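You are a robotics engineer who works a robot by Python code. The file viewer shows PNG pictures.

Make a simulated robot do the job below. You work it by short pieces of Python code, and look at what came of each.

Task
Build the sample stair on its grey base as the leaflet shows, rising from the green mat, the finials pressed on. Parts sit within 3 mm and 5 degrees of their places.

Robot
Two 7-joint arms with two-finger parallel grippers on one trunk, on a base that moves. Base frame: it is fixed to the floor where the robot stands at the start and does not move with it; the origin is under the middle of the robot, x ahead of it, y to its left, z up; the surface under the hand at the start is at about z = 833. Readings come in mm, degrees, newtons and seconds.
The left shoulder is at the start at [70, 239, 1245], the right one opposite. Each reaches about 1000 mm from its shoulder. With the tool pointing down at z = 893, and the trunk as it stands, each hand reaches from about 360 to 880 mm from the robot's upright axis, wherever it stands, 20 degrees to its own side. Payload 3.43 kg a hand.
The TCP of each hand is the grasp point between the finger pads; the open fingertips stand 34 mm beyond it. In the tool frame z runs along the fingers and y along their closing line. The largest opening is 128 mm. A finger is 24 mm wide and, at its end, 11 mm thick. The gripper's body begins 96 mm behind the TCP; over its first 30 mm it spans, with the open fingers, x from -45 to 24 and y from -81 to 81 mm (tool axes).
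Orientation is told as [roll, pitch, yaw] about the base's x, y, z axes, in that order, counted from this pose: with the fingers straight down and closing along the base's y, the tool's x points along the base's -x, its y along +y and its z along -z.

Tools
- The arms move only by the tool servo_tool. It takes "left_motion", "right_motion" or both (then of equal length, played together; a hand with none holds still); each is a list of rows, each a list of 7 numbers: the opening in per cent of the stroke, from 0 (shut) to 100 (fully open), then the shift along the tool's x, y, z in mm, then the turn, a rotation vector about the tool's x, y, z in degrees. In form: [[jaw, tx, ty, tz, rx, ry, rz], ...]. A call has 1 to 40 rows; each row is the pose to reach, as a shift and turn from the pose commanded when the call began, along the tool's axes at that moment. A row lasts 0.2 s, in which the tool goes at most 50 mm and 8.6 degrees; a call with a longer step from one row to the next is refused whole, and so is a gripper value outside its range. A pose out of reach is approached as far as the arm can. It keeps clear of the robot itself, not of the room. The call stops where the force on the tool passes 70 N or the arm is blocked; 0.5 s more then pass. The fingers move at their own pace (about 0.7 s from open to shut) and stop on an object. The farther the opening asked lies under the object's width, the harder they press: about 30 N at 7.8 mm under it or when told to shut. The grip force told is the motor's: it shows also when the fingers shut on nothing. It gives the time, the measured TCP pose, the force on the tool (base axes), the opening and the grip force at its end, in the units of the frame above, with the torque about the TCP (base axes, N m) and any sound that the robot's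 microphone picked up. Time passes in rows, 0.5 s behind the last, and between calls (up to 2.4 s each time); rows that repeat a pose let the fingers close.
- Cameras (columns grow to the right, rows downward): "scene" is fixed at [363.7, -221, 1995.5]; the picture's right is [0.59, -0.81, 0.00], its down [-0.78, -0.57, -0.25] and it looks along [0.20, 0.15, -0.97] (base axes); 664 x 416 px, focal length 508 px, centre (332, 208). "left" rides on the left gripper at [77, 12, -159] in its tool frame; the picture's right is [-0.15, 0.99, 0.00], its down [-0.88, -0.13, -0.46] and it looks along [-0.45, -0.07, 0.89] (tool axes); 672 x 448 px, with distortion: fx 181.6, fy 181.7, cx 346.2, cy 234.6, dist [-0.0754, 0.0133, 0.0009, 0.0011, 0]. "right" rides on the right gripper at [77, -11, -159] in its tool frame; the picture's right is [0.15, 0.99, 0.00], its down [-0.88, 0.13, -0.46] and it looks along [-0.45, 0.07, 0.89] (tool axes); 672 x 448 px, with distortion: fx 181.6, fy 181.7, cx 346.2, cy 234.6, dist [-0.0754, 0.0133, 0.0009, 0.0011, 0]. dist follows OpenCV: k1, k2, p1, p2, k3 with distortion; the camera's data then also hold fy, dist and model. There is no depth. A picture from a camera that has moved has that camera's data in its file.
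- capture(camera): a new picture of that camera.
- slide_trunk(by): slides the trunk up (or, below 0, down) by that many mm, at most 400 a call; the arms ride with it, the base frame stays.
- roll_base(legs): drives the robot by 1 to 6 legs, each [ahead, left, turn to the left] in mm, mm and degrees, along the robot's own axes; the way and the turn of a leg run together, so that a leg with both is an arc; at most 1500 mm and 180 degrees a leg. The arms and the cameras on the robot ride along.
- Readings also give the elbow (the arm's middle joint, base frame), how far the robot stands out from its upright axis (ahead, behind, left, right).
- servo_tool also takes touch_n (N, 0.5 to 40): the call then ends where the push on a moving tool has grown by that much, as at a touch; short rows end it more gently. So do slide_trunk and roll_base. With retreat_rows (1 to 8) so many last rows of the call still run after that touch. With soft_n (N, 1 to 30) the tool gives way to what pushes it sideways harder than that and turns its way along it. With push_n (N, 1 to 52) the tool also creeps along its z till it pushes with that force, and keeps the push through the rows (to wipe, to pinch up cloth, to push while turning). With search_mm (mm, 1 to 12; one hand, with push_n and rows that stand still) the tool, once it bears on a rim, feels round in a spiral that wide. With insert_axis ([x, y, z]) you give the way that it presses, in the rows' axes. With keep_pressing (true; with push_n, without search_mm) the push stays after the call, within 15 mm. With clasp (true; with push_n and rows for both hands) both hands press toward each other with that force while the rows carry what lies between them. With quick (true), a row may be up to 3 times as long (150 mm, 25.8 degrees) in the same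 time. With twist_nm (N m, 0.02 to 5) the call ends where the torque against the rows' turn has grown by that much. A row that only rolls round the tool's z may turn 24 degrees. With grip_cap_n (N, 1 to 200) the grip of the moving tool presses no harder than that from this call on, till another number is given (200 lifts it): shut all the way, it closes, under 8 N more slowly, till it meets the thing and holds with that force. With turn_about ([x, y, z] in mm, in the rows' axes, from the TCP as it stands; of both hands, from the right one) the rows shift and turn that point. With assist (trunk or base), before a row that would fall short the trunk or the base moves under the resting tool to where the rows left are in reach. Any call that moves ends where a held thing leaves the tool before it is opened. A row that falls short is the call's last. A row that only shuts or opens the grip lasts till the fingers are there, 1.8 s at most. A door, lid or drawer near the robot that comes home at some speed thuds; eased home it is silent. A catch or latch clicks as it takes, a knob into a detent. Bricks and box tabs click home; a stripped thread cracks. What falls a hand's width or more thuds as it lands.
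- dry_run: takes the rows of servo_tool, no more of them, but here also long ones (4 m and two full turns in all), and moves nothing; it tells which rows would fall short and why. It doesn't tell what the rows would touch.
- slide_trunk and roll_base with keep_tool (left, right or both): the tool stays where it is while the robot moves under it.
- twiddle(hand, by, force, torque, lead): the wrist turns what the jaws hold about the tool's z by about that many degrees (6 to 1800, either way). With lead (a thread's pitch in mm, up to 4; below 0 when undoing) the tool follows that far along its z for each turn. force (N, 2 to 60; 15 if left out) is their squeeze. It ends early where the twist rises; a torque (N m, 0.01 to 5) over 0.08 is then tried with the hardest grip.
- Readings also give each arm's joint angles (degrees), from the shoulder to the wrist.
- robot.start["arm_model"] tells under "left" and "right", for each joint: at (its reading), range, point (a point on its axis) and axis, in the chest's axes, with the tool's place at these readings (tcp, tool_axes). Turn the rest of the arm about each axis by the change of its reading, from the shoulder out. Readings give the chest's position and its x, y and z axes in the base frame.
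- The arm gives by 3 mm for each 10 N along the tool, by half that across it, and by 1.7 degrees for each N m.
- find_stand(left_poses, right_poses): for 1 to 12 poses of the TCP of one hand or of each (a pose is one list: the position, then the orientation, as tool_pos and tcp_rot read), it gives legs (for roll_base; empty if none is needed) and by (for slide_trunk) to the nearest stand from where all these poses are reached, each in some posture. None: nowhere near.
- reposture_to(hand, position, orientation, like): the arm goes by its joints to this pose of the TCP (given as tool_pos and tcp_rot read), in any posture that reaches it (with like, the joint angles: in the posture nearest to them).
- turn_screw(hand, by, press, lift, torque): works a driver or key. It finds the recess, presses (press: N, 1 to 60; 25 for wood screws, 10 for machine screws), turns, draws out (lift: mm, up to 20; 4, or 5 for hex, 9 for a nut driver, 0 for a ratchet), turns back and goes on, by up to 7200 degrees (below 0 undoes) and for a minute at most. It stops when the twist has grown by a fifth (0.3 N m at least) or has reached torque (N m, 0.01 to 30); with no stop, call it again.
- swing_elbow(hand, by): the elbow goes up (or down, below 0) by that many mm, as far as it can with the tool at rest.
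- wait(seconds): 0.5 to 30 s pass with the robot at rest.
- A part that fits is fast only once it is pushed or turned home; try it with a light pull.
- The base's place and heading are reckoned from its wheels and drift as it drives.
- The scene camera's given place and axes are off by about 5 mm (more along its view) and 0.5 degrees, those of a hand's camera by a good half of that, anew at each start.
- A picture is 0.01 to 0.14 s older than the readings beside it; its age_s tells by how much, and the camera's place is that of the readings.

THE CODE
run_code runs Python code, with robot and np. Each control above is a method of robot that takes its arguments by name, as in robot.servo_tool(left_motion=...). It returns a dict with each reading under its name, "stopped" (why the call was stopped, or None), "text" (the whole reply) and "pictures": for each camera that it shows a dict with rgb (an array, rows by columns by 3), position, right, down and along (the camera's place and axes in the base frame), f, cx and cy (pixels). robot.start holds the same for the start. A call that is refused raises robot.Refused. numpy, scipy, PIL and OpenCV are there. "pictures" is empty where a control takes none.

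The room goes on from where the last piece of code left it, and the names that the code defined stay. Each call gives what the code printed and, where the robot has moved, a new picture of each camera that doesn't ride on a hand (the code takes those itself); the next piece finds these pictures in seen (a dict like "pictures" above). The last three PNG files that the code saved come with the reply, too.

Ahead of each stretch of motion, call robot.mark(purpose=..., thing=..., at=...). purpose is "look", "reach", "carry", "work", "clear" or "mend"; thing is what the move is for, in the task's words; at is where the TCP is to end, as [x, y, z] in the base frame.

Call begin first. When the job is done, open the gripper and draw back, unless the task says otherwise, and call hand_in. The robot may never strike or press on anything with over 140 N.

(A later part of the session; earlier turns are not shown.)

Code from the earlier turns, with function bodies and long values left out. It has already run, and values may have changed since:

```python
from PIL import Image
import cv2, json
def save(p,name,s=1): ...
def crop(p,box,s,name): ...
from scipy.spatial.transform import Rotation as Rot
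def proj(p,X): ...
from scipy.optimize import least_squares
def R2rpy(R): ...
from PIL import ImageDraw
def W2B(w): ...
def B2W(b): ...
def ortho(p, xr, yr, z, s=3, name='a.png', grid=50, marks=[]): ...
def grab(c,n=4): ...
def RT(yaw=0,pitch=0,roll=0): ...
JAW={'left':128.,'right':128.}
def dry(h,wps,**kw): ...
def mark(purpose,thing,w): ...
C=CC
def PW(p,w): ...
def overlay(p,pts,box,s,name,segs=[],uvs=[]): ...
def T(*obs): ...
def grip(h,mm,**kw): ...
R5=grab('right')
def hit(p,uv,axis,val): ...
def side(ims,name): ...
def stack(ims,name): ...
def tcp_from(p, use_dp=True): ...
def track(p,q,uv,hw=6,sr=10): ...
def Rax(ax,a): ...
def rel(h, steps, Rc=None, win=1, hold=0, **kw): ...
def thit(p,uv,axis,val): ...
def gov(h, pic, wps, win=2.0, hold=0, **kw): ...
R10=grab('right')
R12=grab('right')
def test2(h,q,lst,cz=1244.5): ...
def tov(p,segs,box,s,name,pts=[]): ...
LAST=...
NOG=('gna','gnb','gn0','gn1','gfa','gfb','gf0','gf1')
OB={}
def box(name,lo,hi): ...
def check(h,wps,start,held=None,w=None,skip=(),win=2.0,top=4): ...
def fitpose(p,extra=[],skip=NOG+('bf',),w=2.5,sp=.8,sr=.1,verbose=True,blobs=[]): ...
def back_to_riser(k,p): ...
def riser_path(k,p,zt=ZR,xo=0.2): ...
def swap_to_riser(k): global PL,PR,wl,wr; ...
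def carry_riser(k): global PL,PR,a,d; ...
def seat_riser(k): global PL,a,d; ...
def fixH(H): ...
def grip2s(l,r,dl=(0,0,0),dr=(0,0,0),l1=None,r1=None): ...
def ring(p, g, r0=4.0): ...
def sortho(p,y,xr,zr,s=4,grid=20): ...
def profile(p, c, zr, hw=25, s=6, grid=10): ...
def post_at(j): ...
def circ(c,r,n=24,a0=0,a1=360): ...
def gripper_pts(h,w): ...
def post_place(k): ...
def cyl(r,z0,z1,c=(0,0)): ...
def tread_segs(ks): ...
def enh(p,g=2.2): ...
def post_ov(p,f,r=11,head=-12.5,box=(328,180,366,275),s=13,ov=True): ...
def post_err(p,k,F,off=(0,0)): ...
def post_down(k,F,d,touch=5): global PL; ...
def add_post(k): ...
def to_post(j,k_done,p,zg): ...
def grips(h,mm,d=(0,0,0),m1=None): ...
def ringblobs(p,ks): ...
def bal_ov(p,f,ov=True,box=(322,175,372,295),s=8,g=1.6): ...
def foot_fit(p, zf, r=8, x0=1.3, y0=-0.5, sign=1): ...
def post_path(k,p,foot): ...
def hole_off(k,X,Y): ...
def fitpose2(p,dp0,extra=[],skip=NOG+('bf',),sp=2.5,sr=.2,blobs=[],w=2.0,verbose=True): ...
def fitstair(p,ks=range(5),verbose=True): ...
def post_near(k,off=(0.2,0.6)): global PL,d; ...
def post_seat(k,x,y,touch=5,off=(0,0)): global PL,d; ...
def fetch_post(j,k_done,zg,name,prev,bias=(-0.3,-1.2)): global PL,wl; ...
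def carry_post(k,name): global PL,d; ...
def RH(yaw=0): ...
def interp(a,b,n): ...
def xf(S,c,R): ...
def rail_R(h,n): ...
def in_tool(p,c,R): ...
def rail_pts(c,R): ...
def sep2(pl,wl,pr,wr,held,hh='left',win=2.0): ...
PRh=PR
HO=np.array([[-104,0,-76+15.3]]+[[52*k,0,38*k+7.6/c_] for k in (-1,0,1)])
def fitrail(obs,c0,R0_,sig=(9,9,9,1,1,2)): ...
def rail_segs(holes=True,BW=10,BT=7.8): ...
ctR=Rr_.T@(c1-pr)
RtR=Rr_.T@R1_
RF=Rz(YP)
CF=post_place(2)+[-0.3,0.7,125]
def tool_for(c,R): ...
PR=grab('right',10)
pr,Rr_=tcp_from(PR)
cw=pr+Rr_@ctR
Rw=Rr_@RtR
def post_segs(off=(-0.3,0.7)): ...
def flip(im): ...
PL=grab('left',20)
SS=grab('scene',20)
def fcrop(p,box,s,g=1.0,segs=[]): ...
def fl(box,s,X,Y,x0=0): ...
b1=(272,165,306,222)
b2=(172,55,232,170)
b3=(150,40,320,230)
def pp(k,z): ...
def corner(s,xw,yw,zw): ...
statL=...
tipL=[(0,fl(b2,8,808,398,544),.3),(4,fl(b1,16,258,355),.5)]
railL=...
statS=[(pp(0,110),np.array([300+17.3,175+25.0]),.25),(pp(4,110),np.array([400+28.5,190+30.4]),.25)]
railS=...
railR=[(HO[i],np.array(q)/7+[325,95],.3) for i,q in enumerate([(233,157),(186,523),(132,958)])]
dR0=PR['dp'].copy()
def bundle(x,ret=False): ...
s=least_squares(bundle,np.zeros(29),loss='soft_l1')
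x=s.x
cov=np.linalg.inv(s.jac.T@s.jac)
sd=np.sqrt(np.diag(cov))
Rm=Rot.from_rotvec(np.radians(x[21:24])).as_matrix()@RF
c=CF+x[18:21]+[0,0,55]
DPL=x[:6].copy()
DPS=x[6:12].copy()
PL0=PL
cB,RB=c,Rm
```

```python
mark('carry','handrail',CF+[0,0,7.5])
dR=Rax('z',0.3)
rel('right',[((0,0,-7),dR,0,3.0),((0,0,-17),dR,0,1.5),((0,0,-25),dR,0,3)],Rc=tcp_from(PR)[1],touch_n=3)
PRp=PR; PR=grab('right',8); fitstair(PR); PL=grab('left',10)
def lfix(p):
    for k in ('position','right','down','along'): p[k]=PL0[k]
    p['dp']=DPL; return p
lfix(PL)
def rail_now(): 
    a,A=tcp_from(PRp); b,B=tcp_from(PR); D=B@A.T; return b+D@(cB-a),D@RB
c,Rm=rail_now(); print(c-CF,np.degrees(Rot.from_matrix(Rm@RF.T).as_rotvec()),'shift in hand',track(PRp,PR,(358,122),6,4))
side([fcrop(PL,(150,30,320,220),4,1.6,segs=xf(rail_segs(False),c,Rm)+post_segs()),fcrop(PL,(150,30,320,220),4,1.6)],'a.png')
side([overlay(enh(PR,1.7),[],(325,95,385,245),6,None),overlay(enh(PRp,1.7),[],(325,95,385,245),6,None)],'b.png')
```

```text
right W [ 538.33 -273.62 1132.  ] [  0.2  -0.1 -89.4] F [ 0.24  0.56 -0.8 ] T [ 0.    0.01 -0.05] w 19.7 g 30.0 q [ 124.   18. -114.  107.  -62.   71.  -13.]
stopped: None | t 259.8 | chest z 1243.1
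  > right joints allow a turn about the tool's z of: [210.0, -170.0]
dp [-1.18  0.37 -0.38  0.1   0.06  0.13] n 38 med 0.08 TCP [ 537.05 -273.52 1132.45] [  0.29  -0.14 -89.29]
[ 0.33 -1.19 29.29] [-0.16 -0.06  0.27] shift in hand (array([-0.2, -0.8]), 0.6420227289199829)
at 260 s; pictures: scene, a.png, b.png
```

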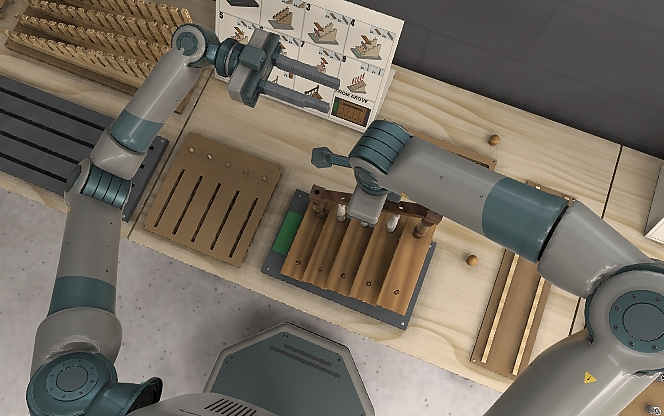

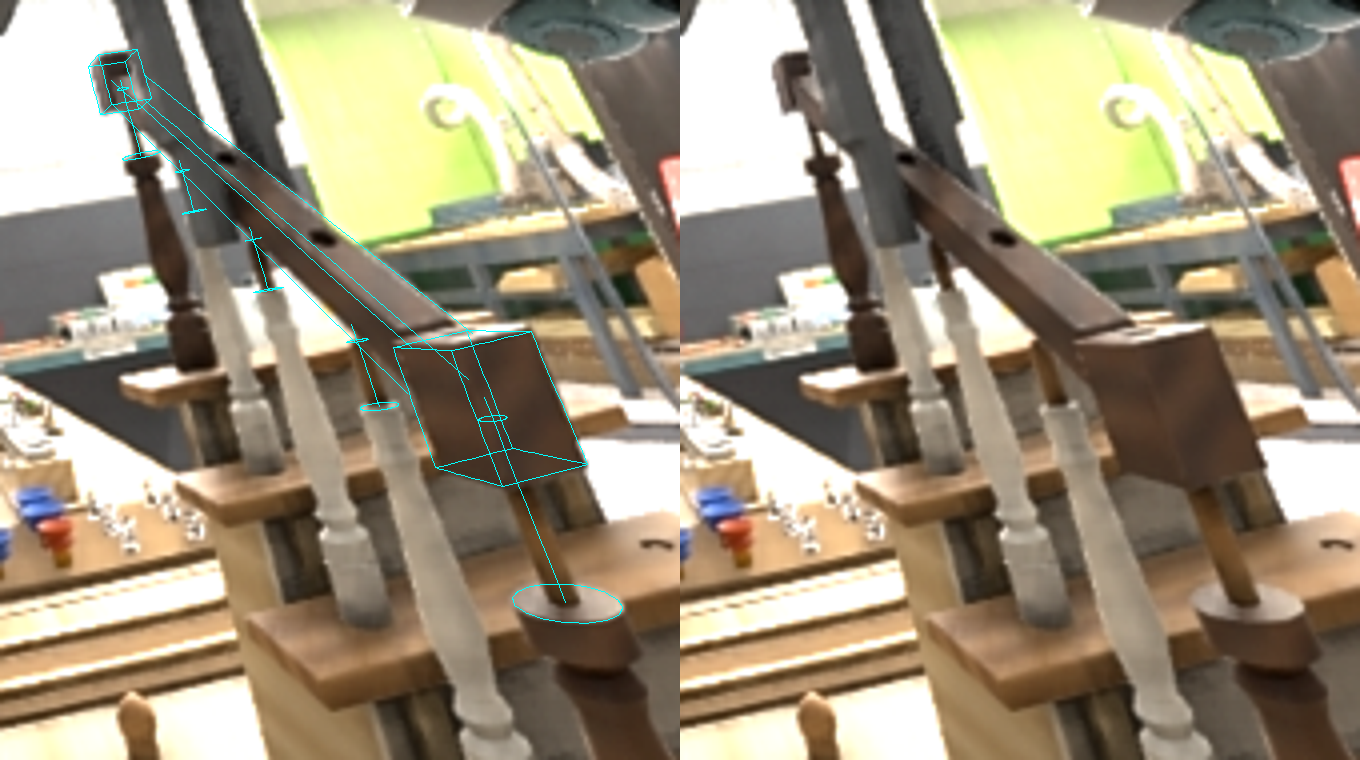

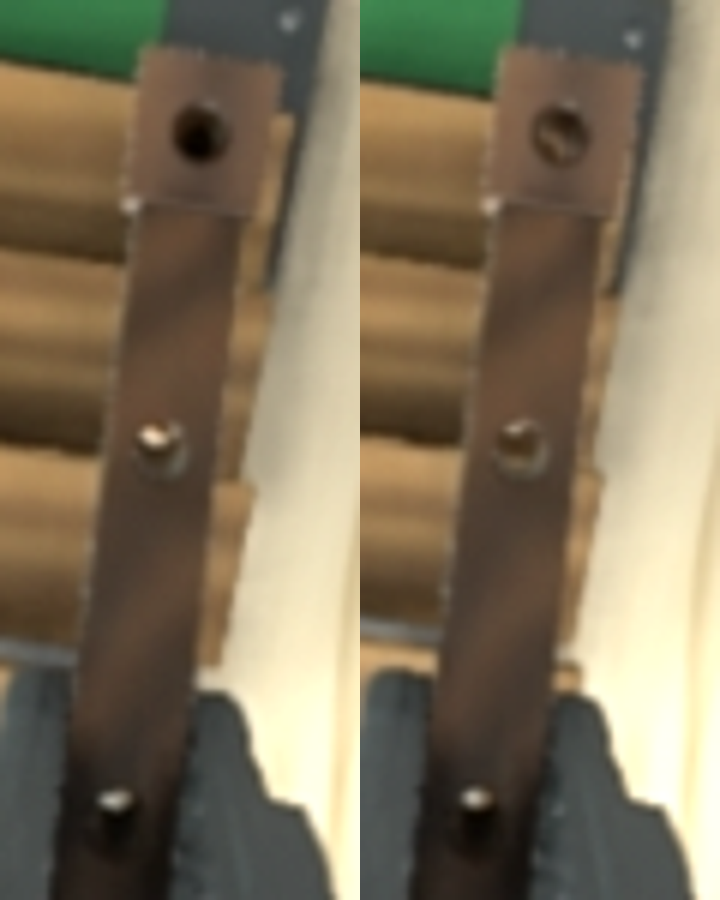

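```python
rel('right',[((0,0.7,-11),None,0,3.5),((0,0.7,-22),None,0,1.6),((0,0.7,-34),None,0,2.2)],Rc=tcp_from(PR)[1],touch_n=6)
PRq=PR; PR=grab('right',8); fitstair(PR); PL=lfix(grab('left',10))
c,Rm=rail_now(); print(c-CF,np.degrees(Rot.from_matrix(Rm@RF.T).as_rotvec()))
side([fcrop(PL,(150,25,320,215),4,1.6,segs=xf(rail_segs(False),c,Rm)+post_segs()),fcrop(PL,(150,25,320,215),4,1.6)],'a.png')
side([overlay(enh(PR,1.7),[],(325,95,385,245),6,None),overlay(enh(PRp,1.7),[],(325,95,385,245),6,None)],'b.png')
```

```text
right W [ 537.92 -272.38 1103.3 ] [  0.1   0.  -89.4] F [-0.46 -1.02  0.8 ] T [0.07 0.02 0.  ] w 19.7 g 30.5 q [ 122.   17. -115.  108.  -64.   68.  -11.]
stopped: stopped in row 17 (right hand): the force on the tool changed by as much as was asked; the commanded pose now lies on the row's line, as far along as the tool got | t 263.6 | chest z 1243.0
  > right joints allow a turn about the tool's z of: [210.0, -170.0]
  > stopped in row 17 (right hand): the force on the tool changed by as much as was asked; the commanded pose now lies on the row's line, as far along as the tool got
dp [-0.49  0.21  0.25  0.01  0.02  0.03] n 34 med 0.09 TCP [ 537.13 -272.69 1104.19] [  0.18   0.01 -89.36]
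[ 0.39 -0.33  1.03] [-0.01  0.06  0.2 ]
at 264 s; pictures: scene, a.png, b.png
```

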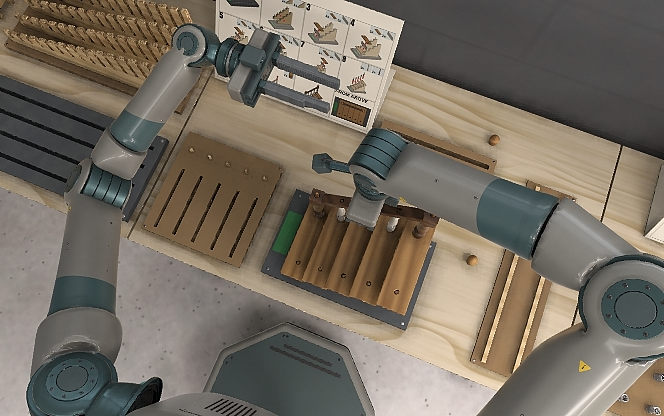

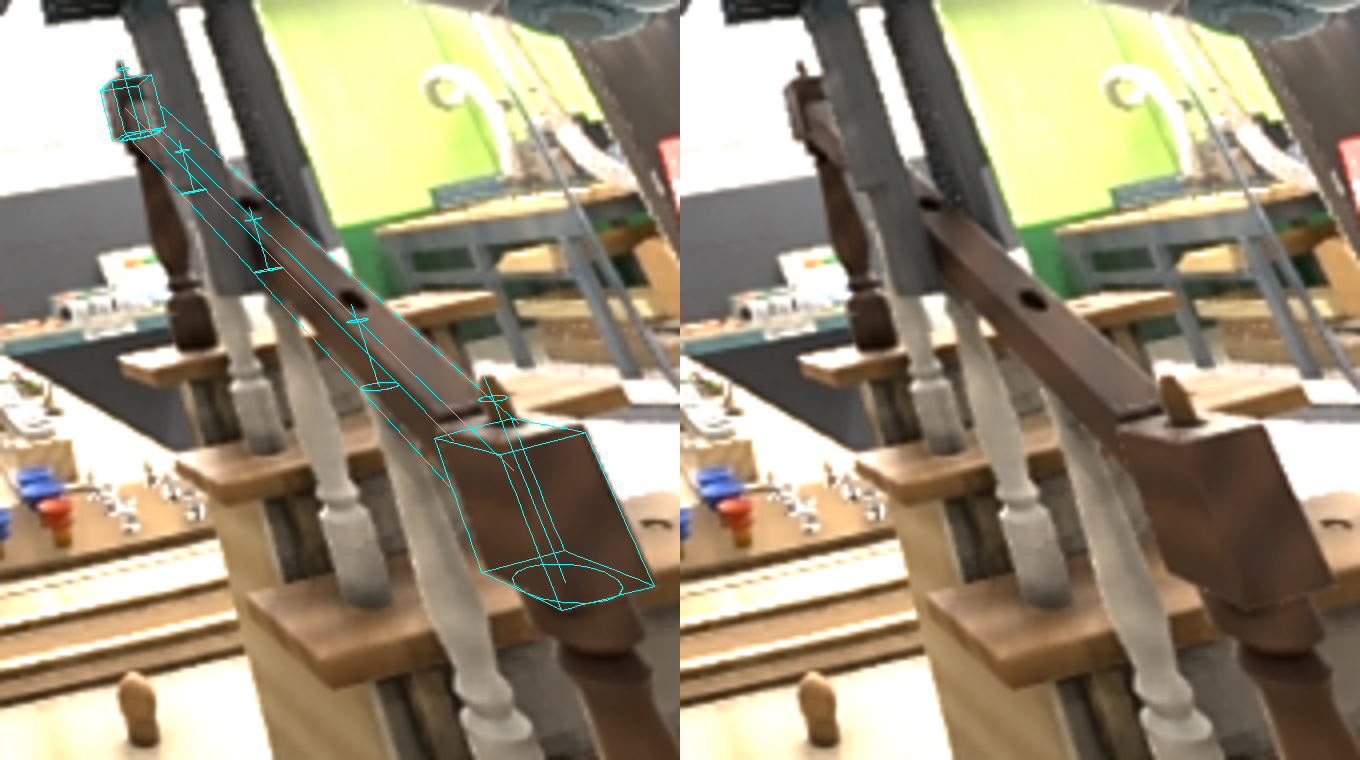

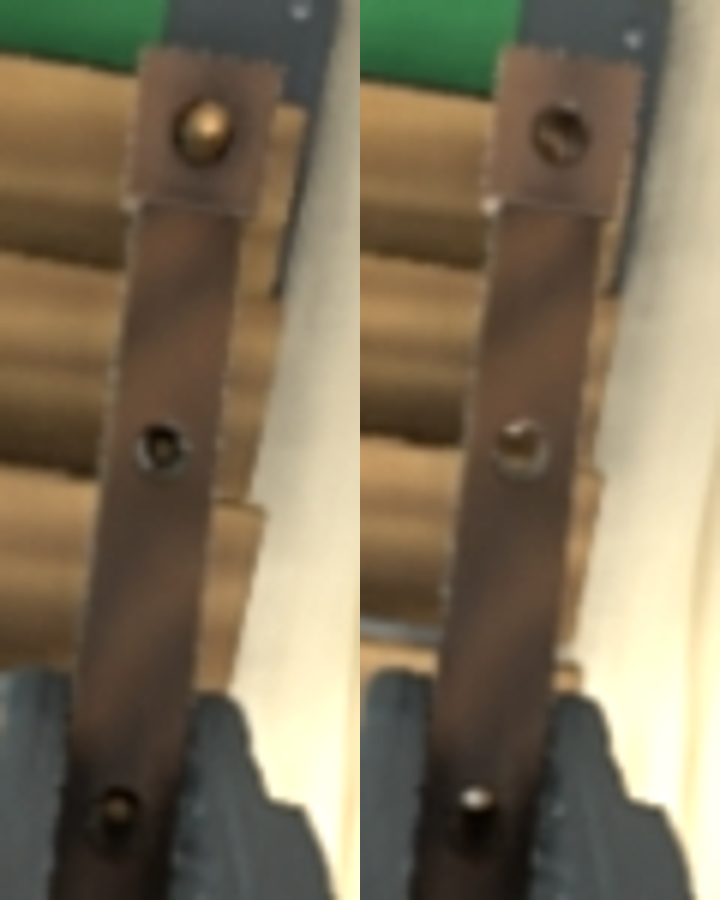

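```python
PL=lfix(grab('left',20)); SS=grab('scene',20); SS['dp']=DPS
def vplane(p,c,w=25,zr=(815,875),s=8,g=1.3):
    cam=B2W(C(p)['position']); dv=np.array([c[0]-cam[0],c[1]-cam[1],0]); dv/=np.linalg.norm(dv); rv=np.array([dv[1],-dv[0],0])
    us=(np.arange(2*w*s)+.5)/s-w; zs=zr[1]-(np.arange((zr[1]-zr[0])*s)+.5)/s
    G=np.array([c[0],c[1],0])+us[None,:,None]*rv+zs[:,None,None]*np.array([0,0,1.])
    uv=(proj(C(p),W2B(G))-.5).astype(np.float32); im=Image.fromarray(cv2.remap(enh(p,g)['rgb'],uv[...,0],uv[...,1],cv2.INTER_CUBIC)); d_=ImageDraw.Draw(im)
    for z in range(int(np.ceil(zr[0]/10))*10,zr[1],10):
        d_.text((2,(zr[1]-z)*s-5),str(z),fill='red')
        for u in (-20,-10,0,10,20): X=(u+w)*s;Y=(zr[1]-z)*s; d_.line([(X-2,Y),(X+2,Y)],fill='cyan'); d_.line([(X,Y-2),(X,Y+2)],fill='cyan')
    print('elev',np.degrees(np.arctan2(cam[2]-840,np.hypot(c[0]-cam[0],c[1]-cam[1]))).round(),'dist',np.linalg.norm(cam-[c[0],c[1],840]).round())
    return im
F1=np.array([575.8,-527.5]); F2=np.array([875.7,-485.1])
side([vplane(PL,F1),vplane(PL,F2),vplane(PR,F2)],'a.png')
side([vplane(R10,F2),vplane(R5,F1),vplane(R12,F1)],'b.png')
side([ortho(enh(SS,1.2),(f[0]-25,f[0]+25),(f[1]-25,f[1]+25),846,8,None,grid=10) for f in (F1,F2)]+[ortho(enh(PRh,1.2),(f[0]-25,f[0]+25),(f[1]-25,f[1]+25),846,8,None,grid=10) for f in (F1,)],'c.png')
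```

```text
elev 23.0 dist 639.0
elev 24.0 dist 619.0
elev 43.0 dist 620.0
elev 58.0 dist 334.0
elev 44.0 dist 461.0
elev 47.0 dist 424.0
at 264 s; pictures: a.png, b.png, c.png
```

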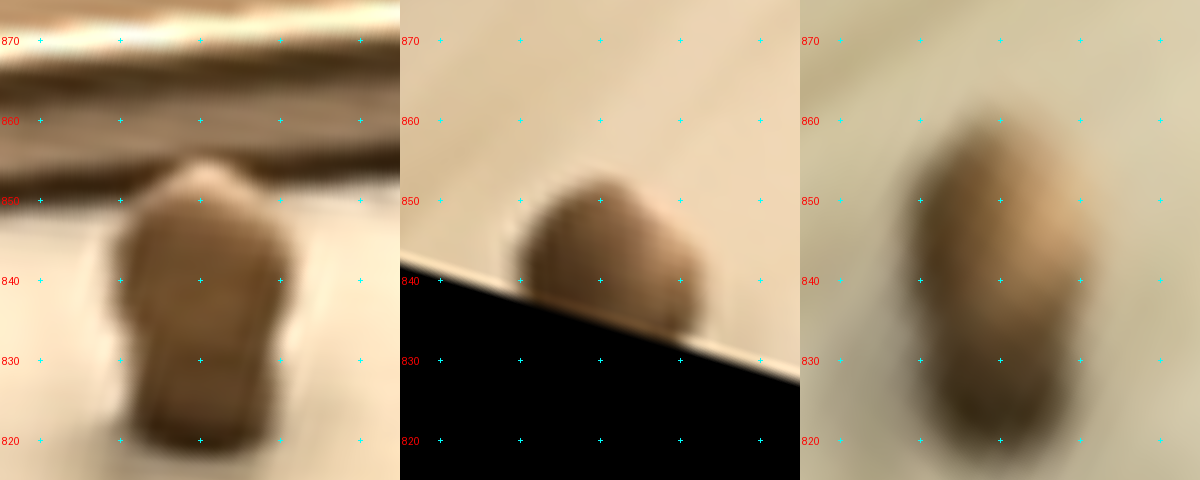

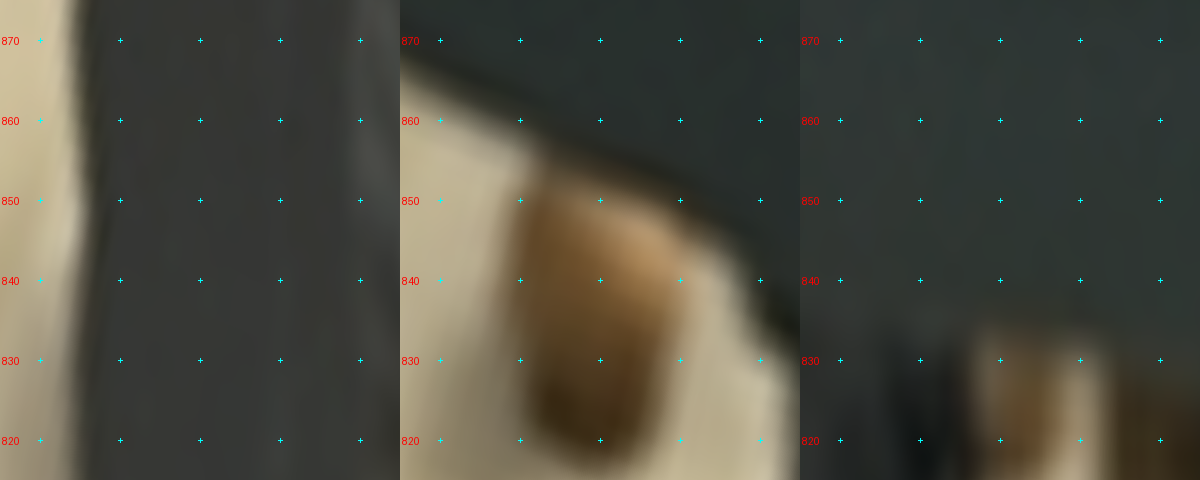

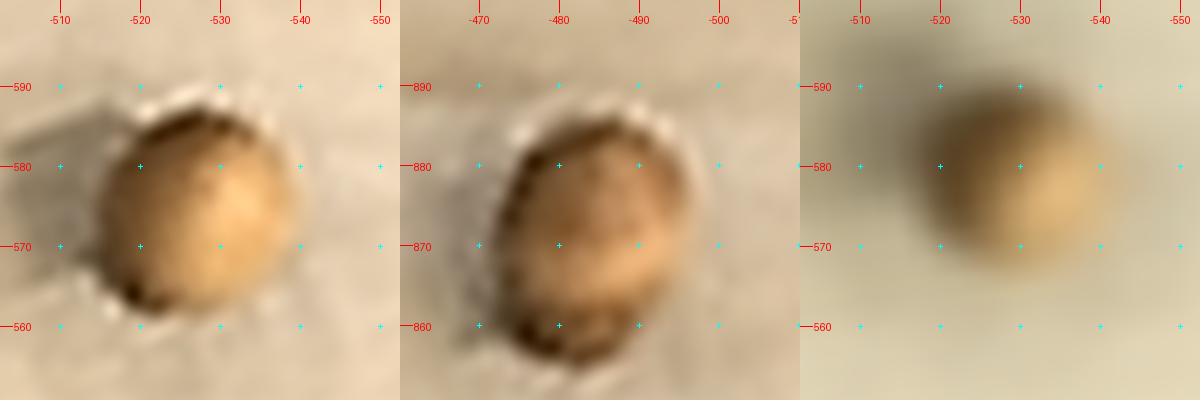

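```python
for i,t in enumerate(np.linspace(-104,104,17)):
    c=CF+RF@np.array([t,0,t*38/52+1]); box('rl%d'%i,c-[10.5,7,15],c+[10.5,7,15])
for k in (0,4): c=pp(k,126); box('blk%d'%k,c-[12.5,12,16],c+[12.5,12,16])
print([hit(SS,uv,2,835) for uv in [(527,181),(473,360)]])
a=hit(SS,(527,181),2,835); b=hit(SS,(473,360),2,835); box('trackrack',np.array([b[0],-680,824]),np.array([a[0],max(a[1],b[1]),850]))
OB.pop('fin1'); box('fin1',np.r_[F1-12,824],np.r_[F1+12,857]); box('fin2',np.r_[F2-12,824],np.r_[F2+12,857])
pr,Rr_=tcp_from(PR); Rf=RT(-60); gf=np.r_[F1,844]-Rf@[0.5,-0.9,20]
wr=[(pr+[0,0,72],None,44,24),([628,-365,1175],RT(-80),46,42),([592,-533,1060],Rf,46,42),(gf+[0,0,90],None,46,42),(gf+[0,0,25],None,46,28),(gf,None,46,14)]
JAW['right']=44; check('right',wr,tcp_from(PR),top=10); dry('right',wr,start=tcp_from(PR)); JAW['right']=0
test2('right',LAST['right_joint angles'],[(w[0],R_) for w,R_ in zip(wr,[Rr_,RT(-80),Rf,Rf,Rf,Rf])]);
```

```text
[array([ 806.5 , -589.33,  835.  ]), array([ 369.78, -599.2 ,  835.  ])]
20 rows; [(0.0, 5.25, ('hand', 'rl12')), (0.9, 5.5, ('hand', 'rl13')), (1.2, 5.25, ('hand', 'pin3')), (2.2, 4.5, ('hand', 'rl11')), (4.2, 5.75, ('hand', 'rl14')), (6.0, 20.0, ('hand', 'table')), (6.1, 20.0, ('hand', 'fin1')), (6.7, 3.75, ('hand', 'rl10')), (9.7, 3.25, ('hand', 'rl9')), (10.5, 6.0, ('hand', 'rl15'))]
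20 every row is in reach
[ 537.13 -272.69 1176.19] [ 126.   18. -111.  104.  -58.   75.  -16.] 0.0 elbow [ 424. -584. 1481.]
[628, -365, 1175] [ 121.   25. -113.   91.  -62.   82.  -41.] 0.0 elbow [ 429. -636. 1444.]
[592, -533, 1060] [ 116.   47. -120.  106.  -75.   76.  -67.] 0.0 elbow [ 368. -776. 1369.]
[ 576.83 -527.48  954.  ] [ 107.   46. -123.  109.  -85.   67.  -62.] 0.0 elbow [ 386. -775. 1320.]
[ 576.83 -527.48  889.  ] [ 100.   45. -125.  107.  -91.   62.  -60.] 0.0 elbow [ 400. -767. 1286.]
[ 576.83 -527.48  864.  ] [  98.   44. -126.  106.  -92.   60.  -60.] 0.0 elbow [ 405. -763. 1272.]
at 264 s; pictures: scene
```

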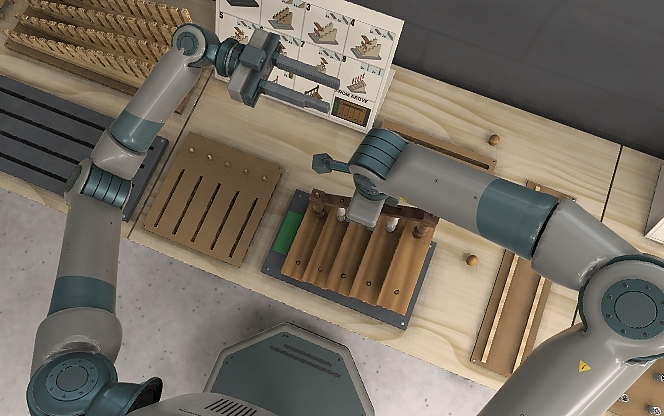

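```python
wr=[(pr+[0,0,82],None,44,26),([602,-285,1200],RT(-86),46,40),([626,-410,1165],RT(-75),46,42),([592,-533,1060],Rf,46,42),(gf+[0,0,90],None,46,42),(gf+[0,0,25],None,46,28),(gf,None,46,14)]
JAW['right']=44; check('right',wr,tcp_from(PR),top=14); check('right',wr,tcp_from(PR),top=8,skip=['rl%d'%i for i in range(5,11)]+['table','fin1','pin2','vase2']); JAW['right']=0
```

```text
21 rows; [(6.0, 21.0, ('hand', 'table')), (6.1, 21.0, ('hand', 'fin1')), (10.6, 0.25, ('hand', 'rl8')), (10.6, 1.75, ('hand', 'rl9')), (10.7, 2.0, ('hand', 'rl7')), (10.9, 3.5, ('hand', 'rl10')), (12.7, 0.0, ('hand', 'rl6')), (13.9, 0.0, ('hand', 'vase2')), (18.0, 2.25, ('hand', 'pin2')), (19.9, 3.75, ('hand', 'rl11')), (20.6, 5.75, ('hand', 'rl12')), (22.8, 7.5, ('hand', 'rl14')), (22.9, 0.0, ('hand', 'rl5')), (23.3, 6.5, ('hand', 'rl13'))]
21 rows; [(19.9, 3.75, ('hand', 'rl11')), (20.6, 5.75, ('hand', 'rl12')), (22.8, 7.5, ('hand', 'rl14')), (23.3, 6.5, ('hand', 'rl13')), (23.4, 7.5, ('hand', 'blk4')), (23.6, 7.25, ('hand', 'rl15')), (26.1, 7.5, ('hand', 'rl16')), (26.8, 8.25, ('hand', 'post4'))]
at 264 s; pictures: none, as the robot has not moved
```

```python
mark('clear','handrail',pr+[0,0,82]); grip('right',44)
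PR=grab('right',6); fitstair(PR); pr=tcp_from(PR)[0]; wr[0]=(pr+[0,0,82],None,44,26)
mark('reach','first finial',gf); gov('right',PR,wr)
PR=grab('right',10); print(tcp_from(PR)[0],R2rpy(tcp_from(PR)[1])); PL=lfix(grab('left',10))
def fin_segs(c,up=(0,0,-1)):
    # c: bulb centre, up: unit axis toward the tip
    up=np.array(up,float); a=np.cross(up,[0,1,0]); a/=np.linalg.norm(a); b=np.cross(up,a); S=[]; t=np.linspace(0,2*np.pi,21)
    for h,r_ in ((0,11.5),(-20,9)):
        q=c+h*up+r_*(np.cos(t)[:,None]*a+np.sin(t)[:,None]*b); S+=[(q[i],q[i+1]) for i in range(20)]
    return S+[(c-20*up,c+13*up)]
side([tov(enh(PR,1.3),fin_segs(np.array([0.5,-.9,20])),(310,175,385,265),8,None),tov(enh(PR,1.3),[],(310,175,385,265),8,None)],'a.png')
side([fcrop(PL,(150,10,320,215),4,1.6),fcrop(PL,(265,15,305,66),16,1.3)],'b.png')
```

```text
right W [ 537.05 -271.74 1104.8 ] [  0.1   0.  -89.4] F [-1.02  0.05 -0.2 ] T [-0.   -0.02  0.  ] w 43.6 g 0.0 q [ 122.   17. -115.  109.  -64.   68.  -11.]
stopped: None | t 264.2 | chest z 1243.1
  > right joints allow a turn about the tool's z of: [210.0, -170.0]
dp [-0.68  1.46 -1.09  0.    0.05  0.06] n 32 med 0.09 TCP [ 536.13 -272.28 1104.21] [  0.18  -0.03 -89.39]
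right W [ 579.25 -527.31  864.1 ] [  0.   -0.1 -60.2] F [0.22 0.46 0.2 ] T [ 0.04  0.03 -0.01] w 46.1 g 0.0 q [  98.   45. -125.  107.  -94.   60.  -59.]
stopped: None | t 269.6 | chest z 1245.9
  > right joints allow a turn about the tool's z of: [230.0, -110.0]
[ 579.69 -527.02  861.52] [  0.16  -0.14 -60.11]
at 270 s; pictures: scene, a.png, b.png
```

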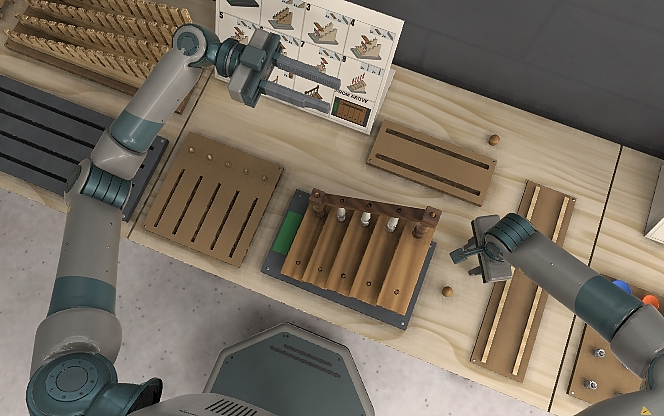

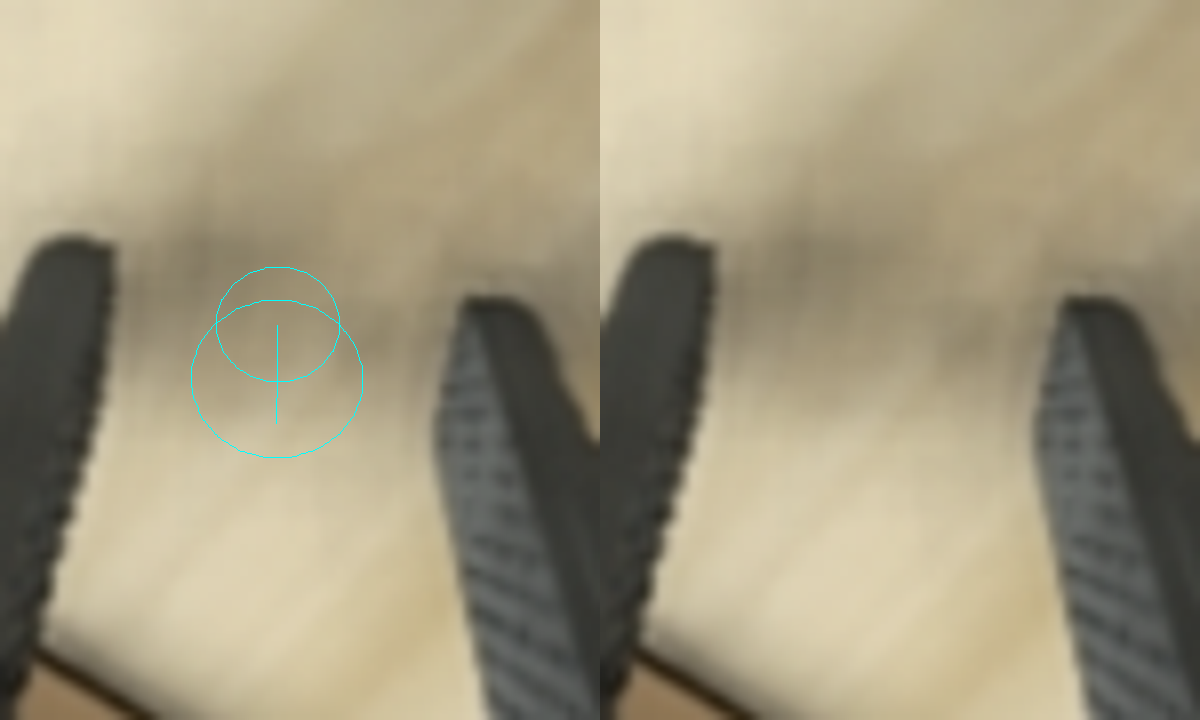

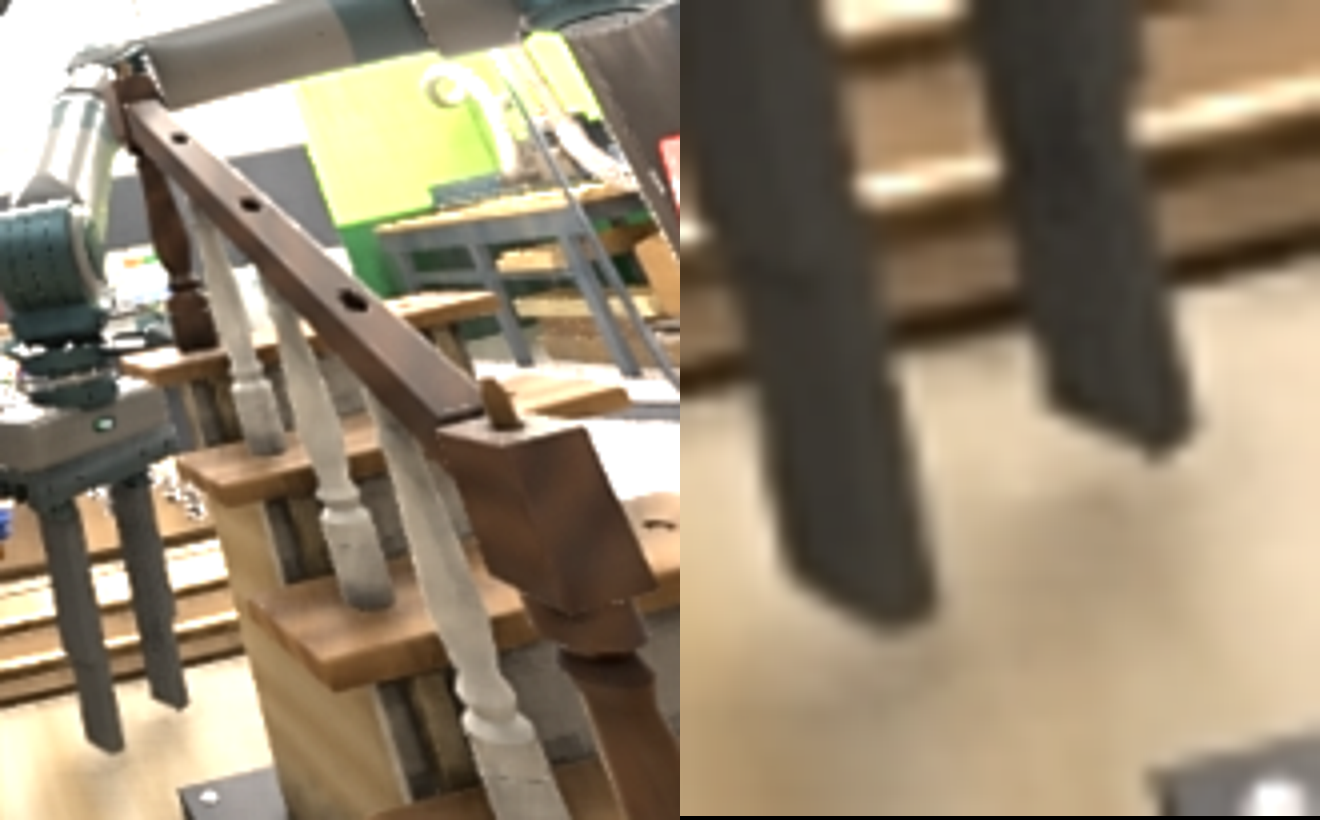

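```python
print(LAST['text'])
SS=grab('scene',20); SS['dp']=DPS; PR=grab('right',16)
print(hit(SS,(447.5,291),2,844))
save(PR,'a.png',2); crop(enh(SS,1.2),(425,265,475,315),14,'b.png')
```

```text
t: 269.6
left_tool_pos: [687.1, 58.3, 1171.8]
left_tcp_rot: [156.6, -89.9, 127.8]
left_force: [0.8, 0.0, -1.2]
left_ft_torque: [0.01, 0.04, 0.01]
left_gripper_width: 37.8
left_grasp_force: 0.2
left_joint angles: [52.0, 34.8, -31.8, 84.5, 131.3, -68.0, -62.4]
left_elbow: [311.4, 316.4, 1047.8]
right_tool_pos: [690.9, -369.1, 864.1]
right_tcp_rot: [0.0, -0.1, -46.0]
right_force: [0.1, 0.5, 0.2]
right_ft_torque: [0.03, 0.04, -0.01]
right_gripper_width: 46.1
right_grasp_force: 0.0
right_joint angles: [97.7, 45.2, -125.1, 106.6, -93.7, 59.9, -58.8]
right_elbow: [577.5, -641.9, 1270.9]
right joints allow a turn about the tool's z of: [230.0, -110.0]
trunk travel left (down, up): [-725.0, 215.0]
robot x, y, heading: [71.0, -233.3, 14.5]
stands out: [736.0, 299.0, 556.0, 611.0]
chest position: [74.5, -231.4, 1245.9]
chest axes: [[0.9682, 0.2502, -0.0044], [-0.2502, 0.9682, 0.0001], [0.0043, 0.001, 1.0]]
[ 488.37 -497.63  844.  ]
at 270 s; pictures: a.png, b.png
```

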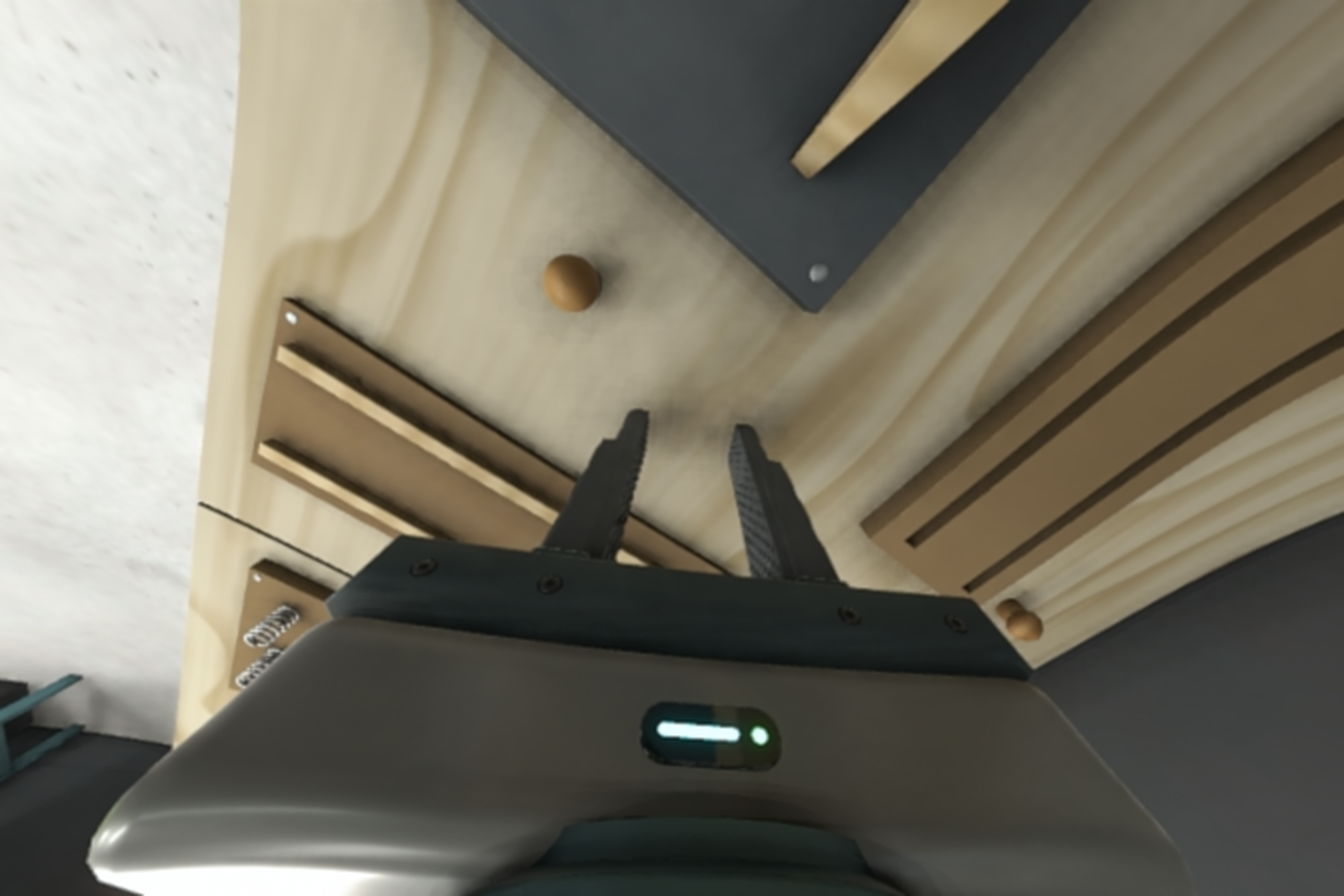

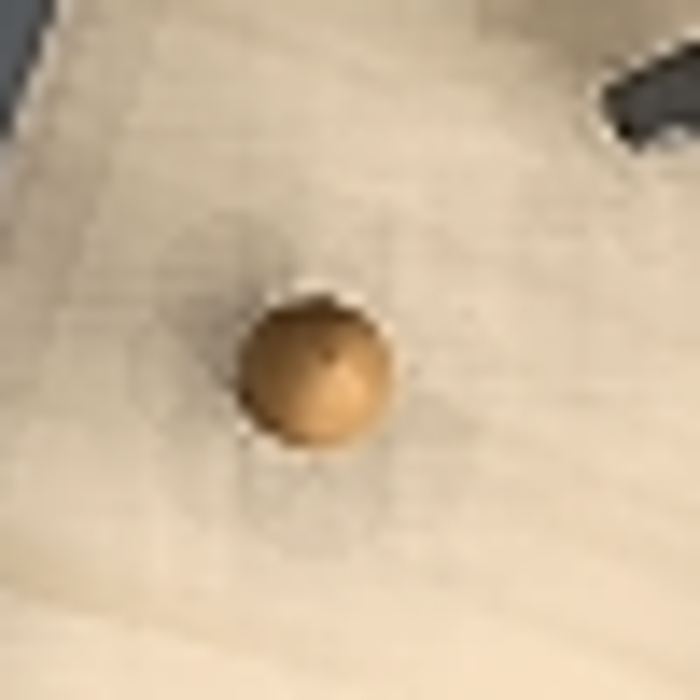

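```python
fitpose(PR,[],skip=NOG,sp=1.5,sr=.15,w=3.5)
uS=np.array([425+315/14,265+372/14]); 
crop(enh(PR,1.2),(266,122,306,162),16,'a.png')
print(T((SS,*uS),(PR,285.8,141.7)), hit(SS,uS,2,844), hit(PR,(285.8,141.7),2,844))
F1=(hit(SS,uS,2,844)[:2]+hit(PR,(285.8,141.7),2,844)[:2])/2; box('fin1',np.r_[F1-12,824],np.r_[F1+12,857])
pr,Rr_=tcp_from(PR); Rf=RT(0); gf=np.r_[F1,844]-Rf@[0.5,-0.9,20]
wr=[(pr+[0,0,45],None,46,20),(gf+[0,0,50],Rf,50,22)]
check('right',wr,tcp_from(PR),top=8); check('right',[(gf,Rf,50,5)],(gf+[0,0,50],Rf),top=8,w=50); dry('right',wr+[(gf,Rf,50,10)],start=tcp_from(PR))
```

```text
dp [-0.34 -0.3  -0.01  0.02 -0.03  0.06] n 5 med 0.12 TCP [ 579.14 -527.02  861.36] [  0.16  -0.11 -60.18]
(array([ 487.97, -498.51,  838.97]), array([-0.2, -0.1, -0.2,  0.4])) [ 487.17 -498.04  844.  ] [ 489.16 -497.2   844.  ]
12 rows; [(3.2, 0.0, ('hand', 'table')), (21.5, 12.0, ('hand', 'str41')), (21.5, 12.0, ('hand', 'tread4')), (23.2, 9.25, ('hand', 'fin1')), (29.6, 0.0, ('hand', 'trackrack')), (37.5, 12.0, ('hand', 'str4-1')), (39.6, 12.0, ('hand', 'post4')), (40.6, 12.0, ('hand', 'base'))]
12 rows; [(6.0, 12.0, ('hand', 'table')), (12.1, 5.5, ('hand', 'fin1')), (13.1, 12.0, ('hand', 'base')), (21.5, 2.25, ('hand', 'tread4')), (21.5, 12.0, ('hand', 'str41')), (36.7, 12.0, ('hand', 'str4-1')), (39.6, 0.0, ('hand', 'post4')), (47.0, 0.0, ('hand', 'pin4'))]
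17 every row is in reach
at 270 s; pictures: scene, a.png
```

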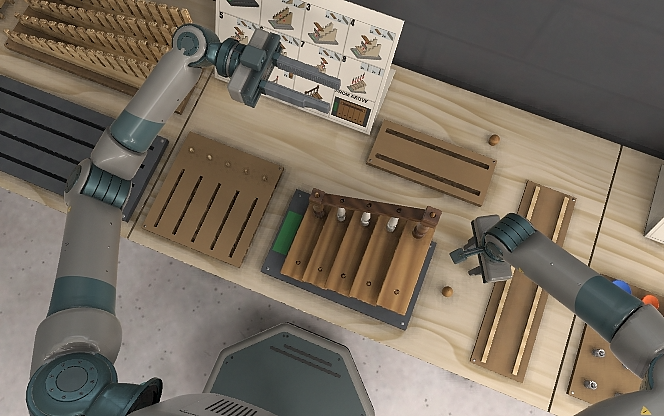

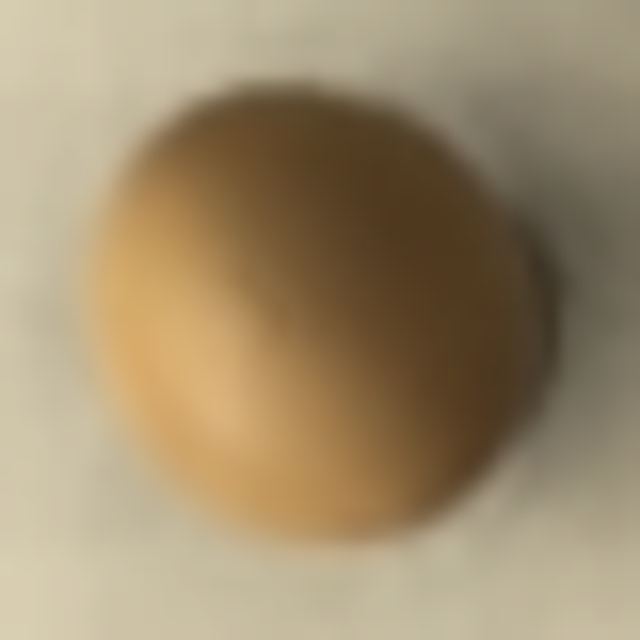

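```python
mark('mend','first finial',gf); wr=[(pr+[0,0,45],None,46,18),(gf+[0,-1,50],Rf,50,18)]; gov('right',PR,wr)
PR=grab('right',10); print(tcp_from(PR)[0],R2rpy(tcp_from(PR)[1])); fitpose(PR,[],skip=NOG,sp=1.5,sr=.15,w=3.5)
def fin_segs(c,up=(0,0,-1),rb=12,rc=9):
    up=np.array(up,float); a=np.cross(up,[0,1,0]); a/=np.linalg.norm(a); b=np.cross(up,a); S=[]; t=np.linspace(0,2*np.pi,21)
    for h,r_ in ((0,rb),(-20,rc)):
        q=c+h*up+r_*(np.cos(t)[:,None]*a+np.sin(t)[:,None]*b); S+=[(q[i],q[i+1]) for i in range(20)]
    return S+[(c-20*up,c+13*up)]
pr,Rr_=tcp_from(PR); ft=Rr_.T@(np.r_[F1,844]-pr); print(ft)
side([tov(enh(PR,1.3),fin_segs(ft),(310,165,385,255),8,None),tov(enh(PR,1.3),[],(310,165,385,255),8,None)],'a.png')
```

```text
right W [ 489.52 -497.9   915.5 ] [-0.2 -0.1  0.3] F [-0.22 -0.46  0.2 ] T [-0.   -0.01  0.01] w 49.2 g 0.0 q [ 103.   49. -123.  126.  -97.   66. -104.]
stopped: None | t 272.8 | chest z 1242.2
  > right joints allow a turn about the tool's z of: [280.0, -70.0]
[ 487.   -497.64  916.88] [-0.06 -0.14  0.08]
dp [-0.95 -0.85  1.53  0.06 -0.15 -0.05] n 17 med 0.04 TCP [ 486.97 -499.08  915.04] [-0.22 -0.1   0.06]
[-1.07  1.74 71.03]
at 273 s; pictures: scene, a.png
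```

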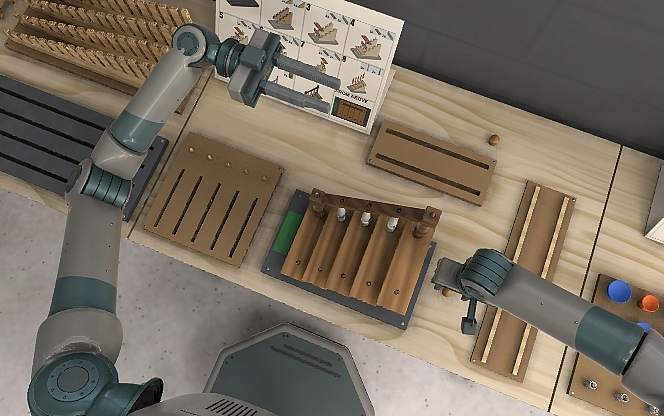

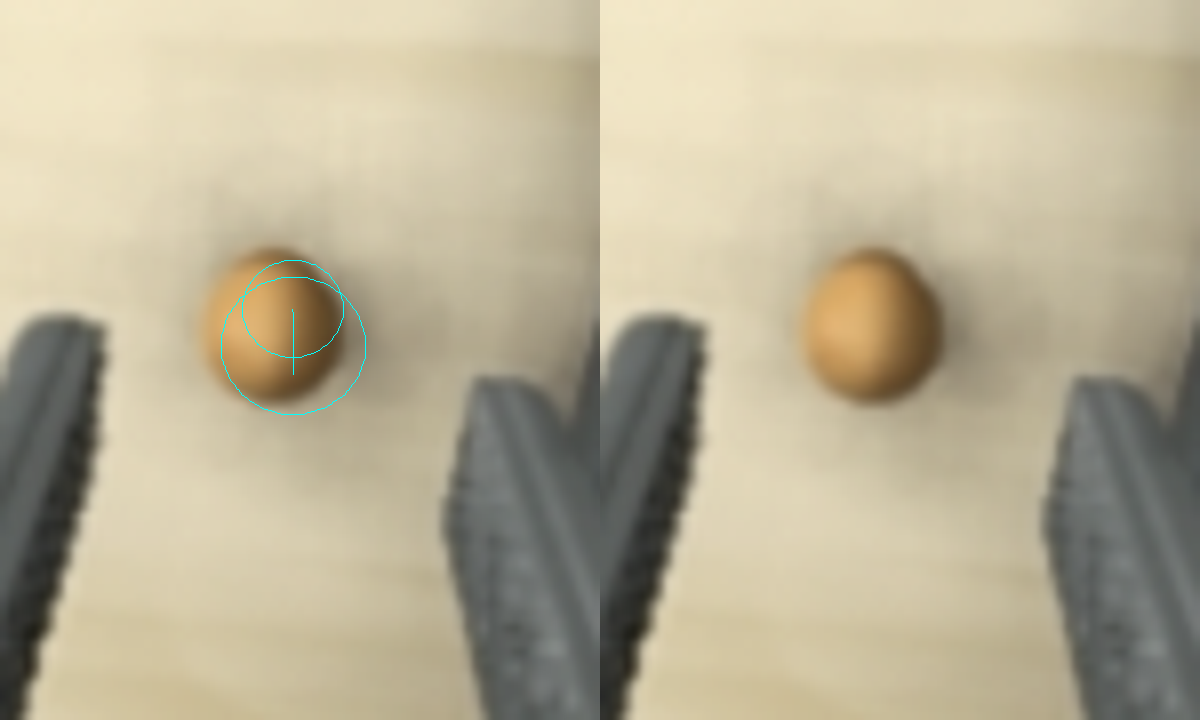

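```python
print(thit(PR,(310+272/8,165+331/8),2,71))
mark('reach','first finial',gf)
rel('right',[((-0.8,-0.5,-51),None,46,10)],Rc=Rr_,win=1.5)
PR=grab('right',10); pr,Rr_=tcp_from(PR); print(pr)
side([tov(enh(PR,1.3),fin_segs(np.array([.5,-.9,20])),(310,175,385,265),8,None),tov(enh(PR,1.3),[],(310,175,385,265),8,None)],'a.png')
```

```text
[ 1.18 -2.16 71.  ]
right W [ 487.38 -499.42  864.8 ] [-0.2  0.3  0.1] F [-0.44  0.32 -0.6 ] T [0.   0.   0.04] w 46.1 g 0.2 q [  97.   48. -124.  124. -103.   64. -103.]
stopped: None | t 274.8 | chest z 1242.2
  > right joints allow a turn about the tool's z of: [280.0, -70.0]
[ 487.09 -499.5   865.05]
at 275 s; pictures: scene, a.png
```

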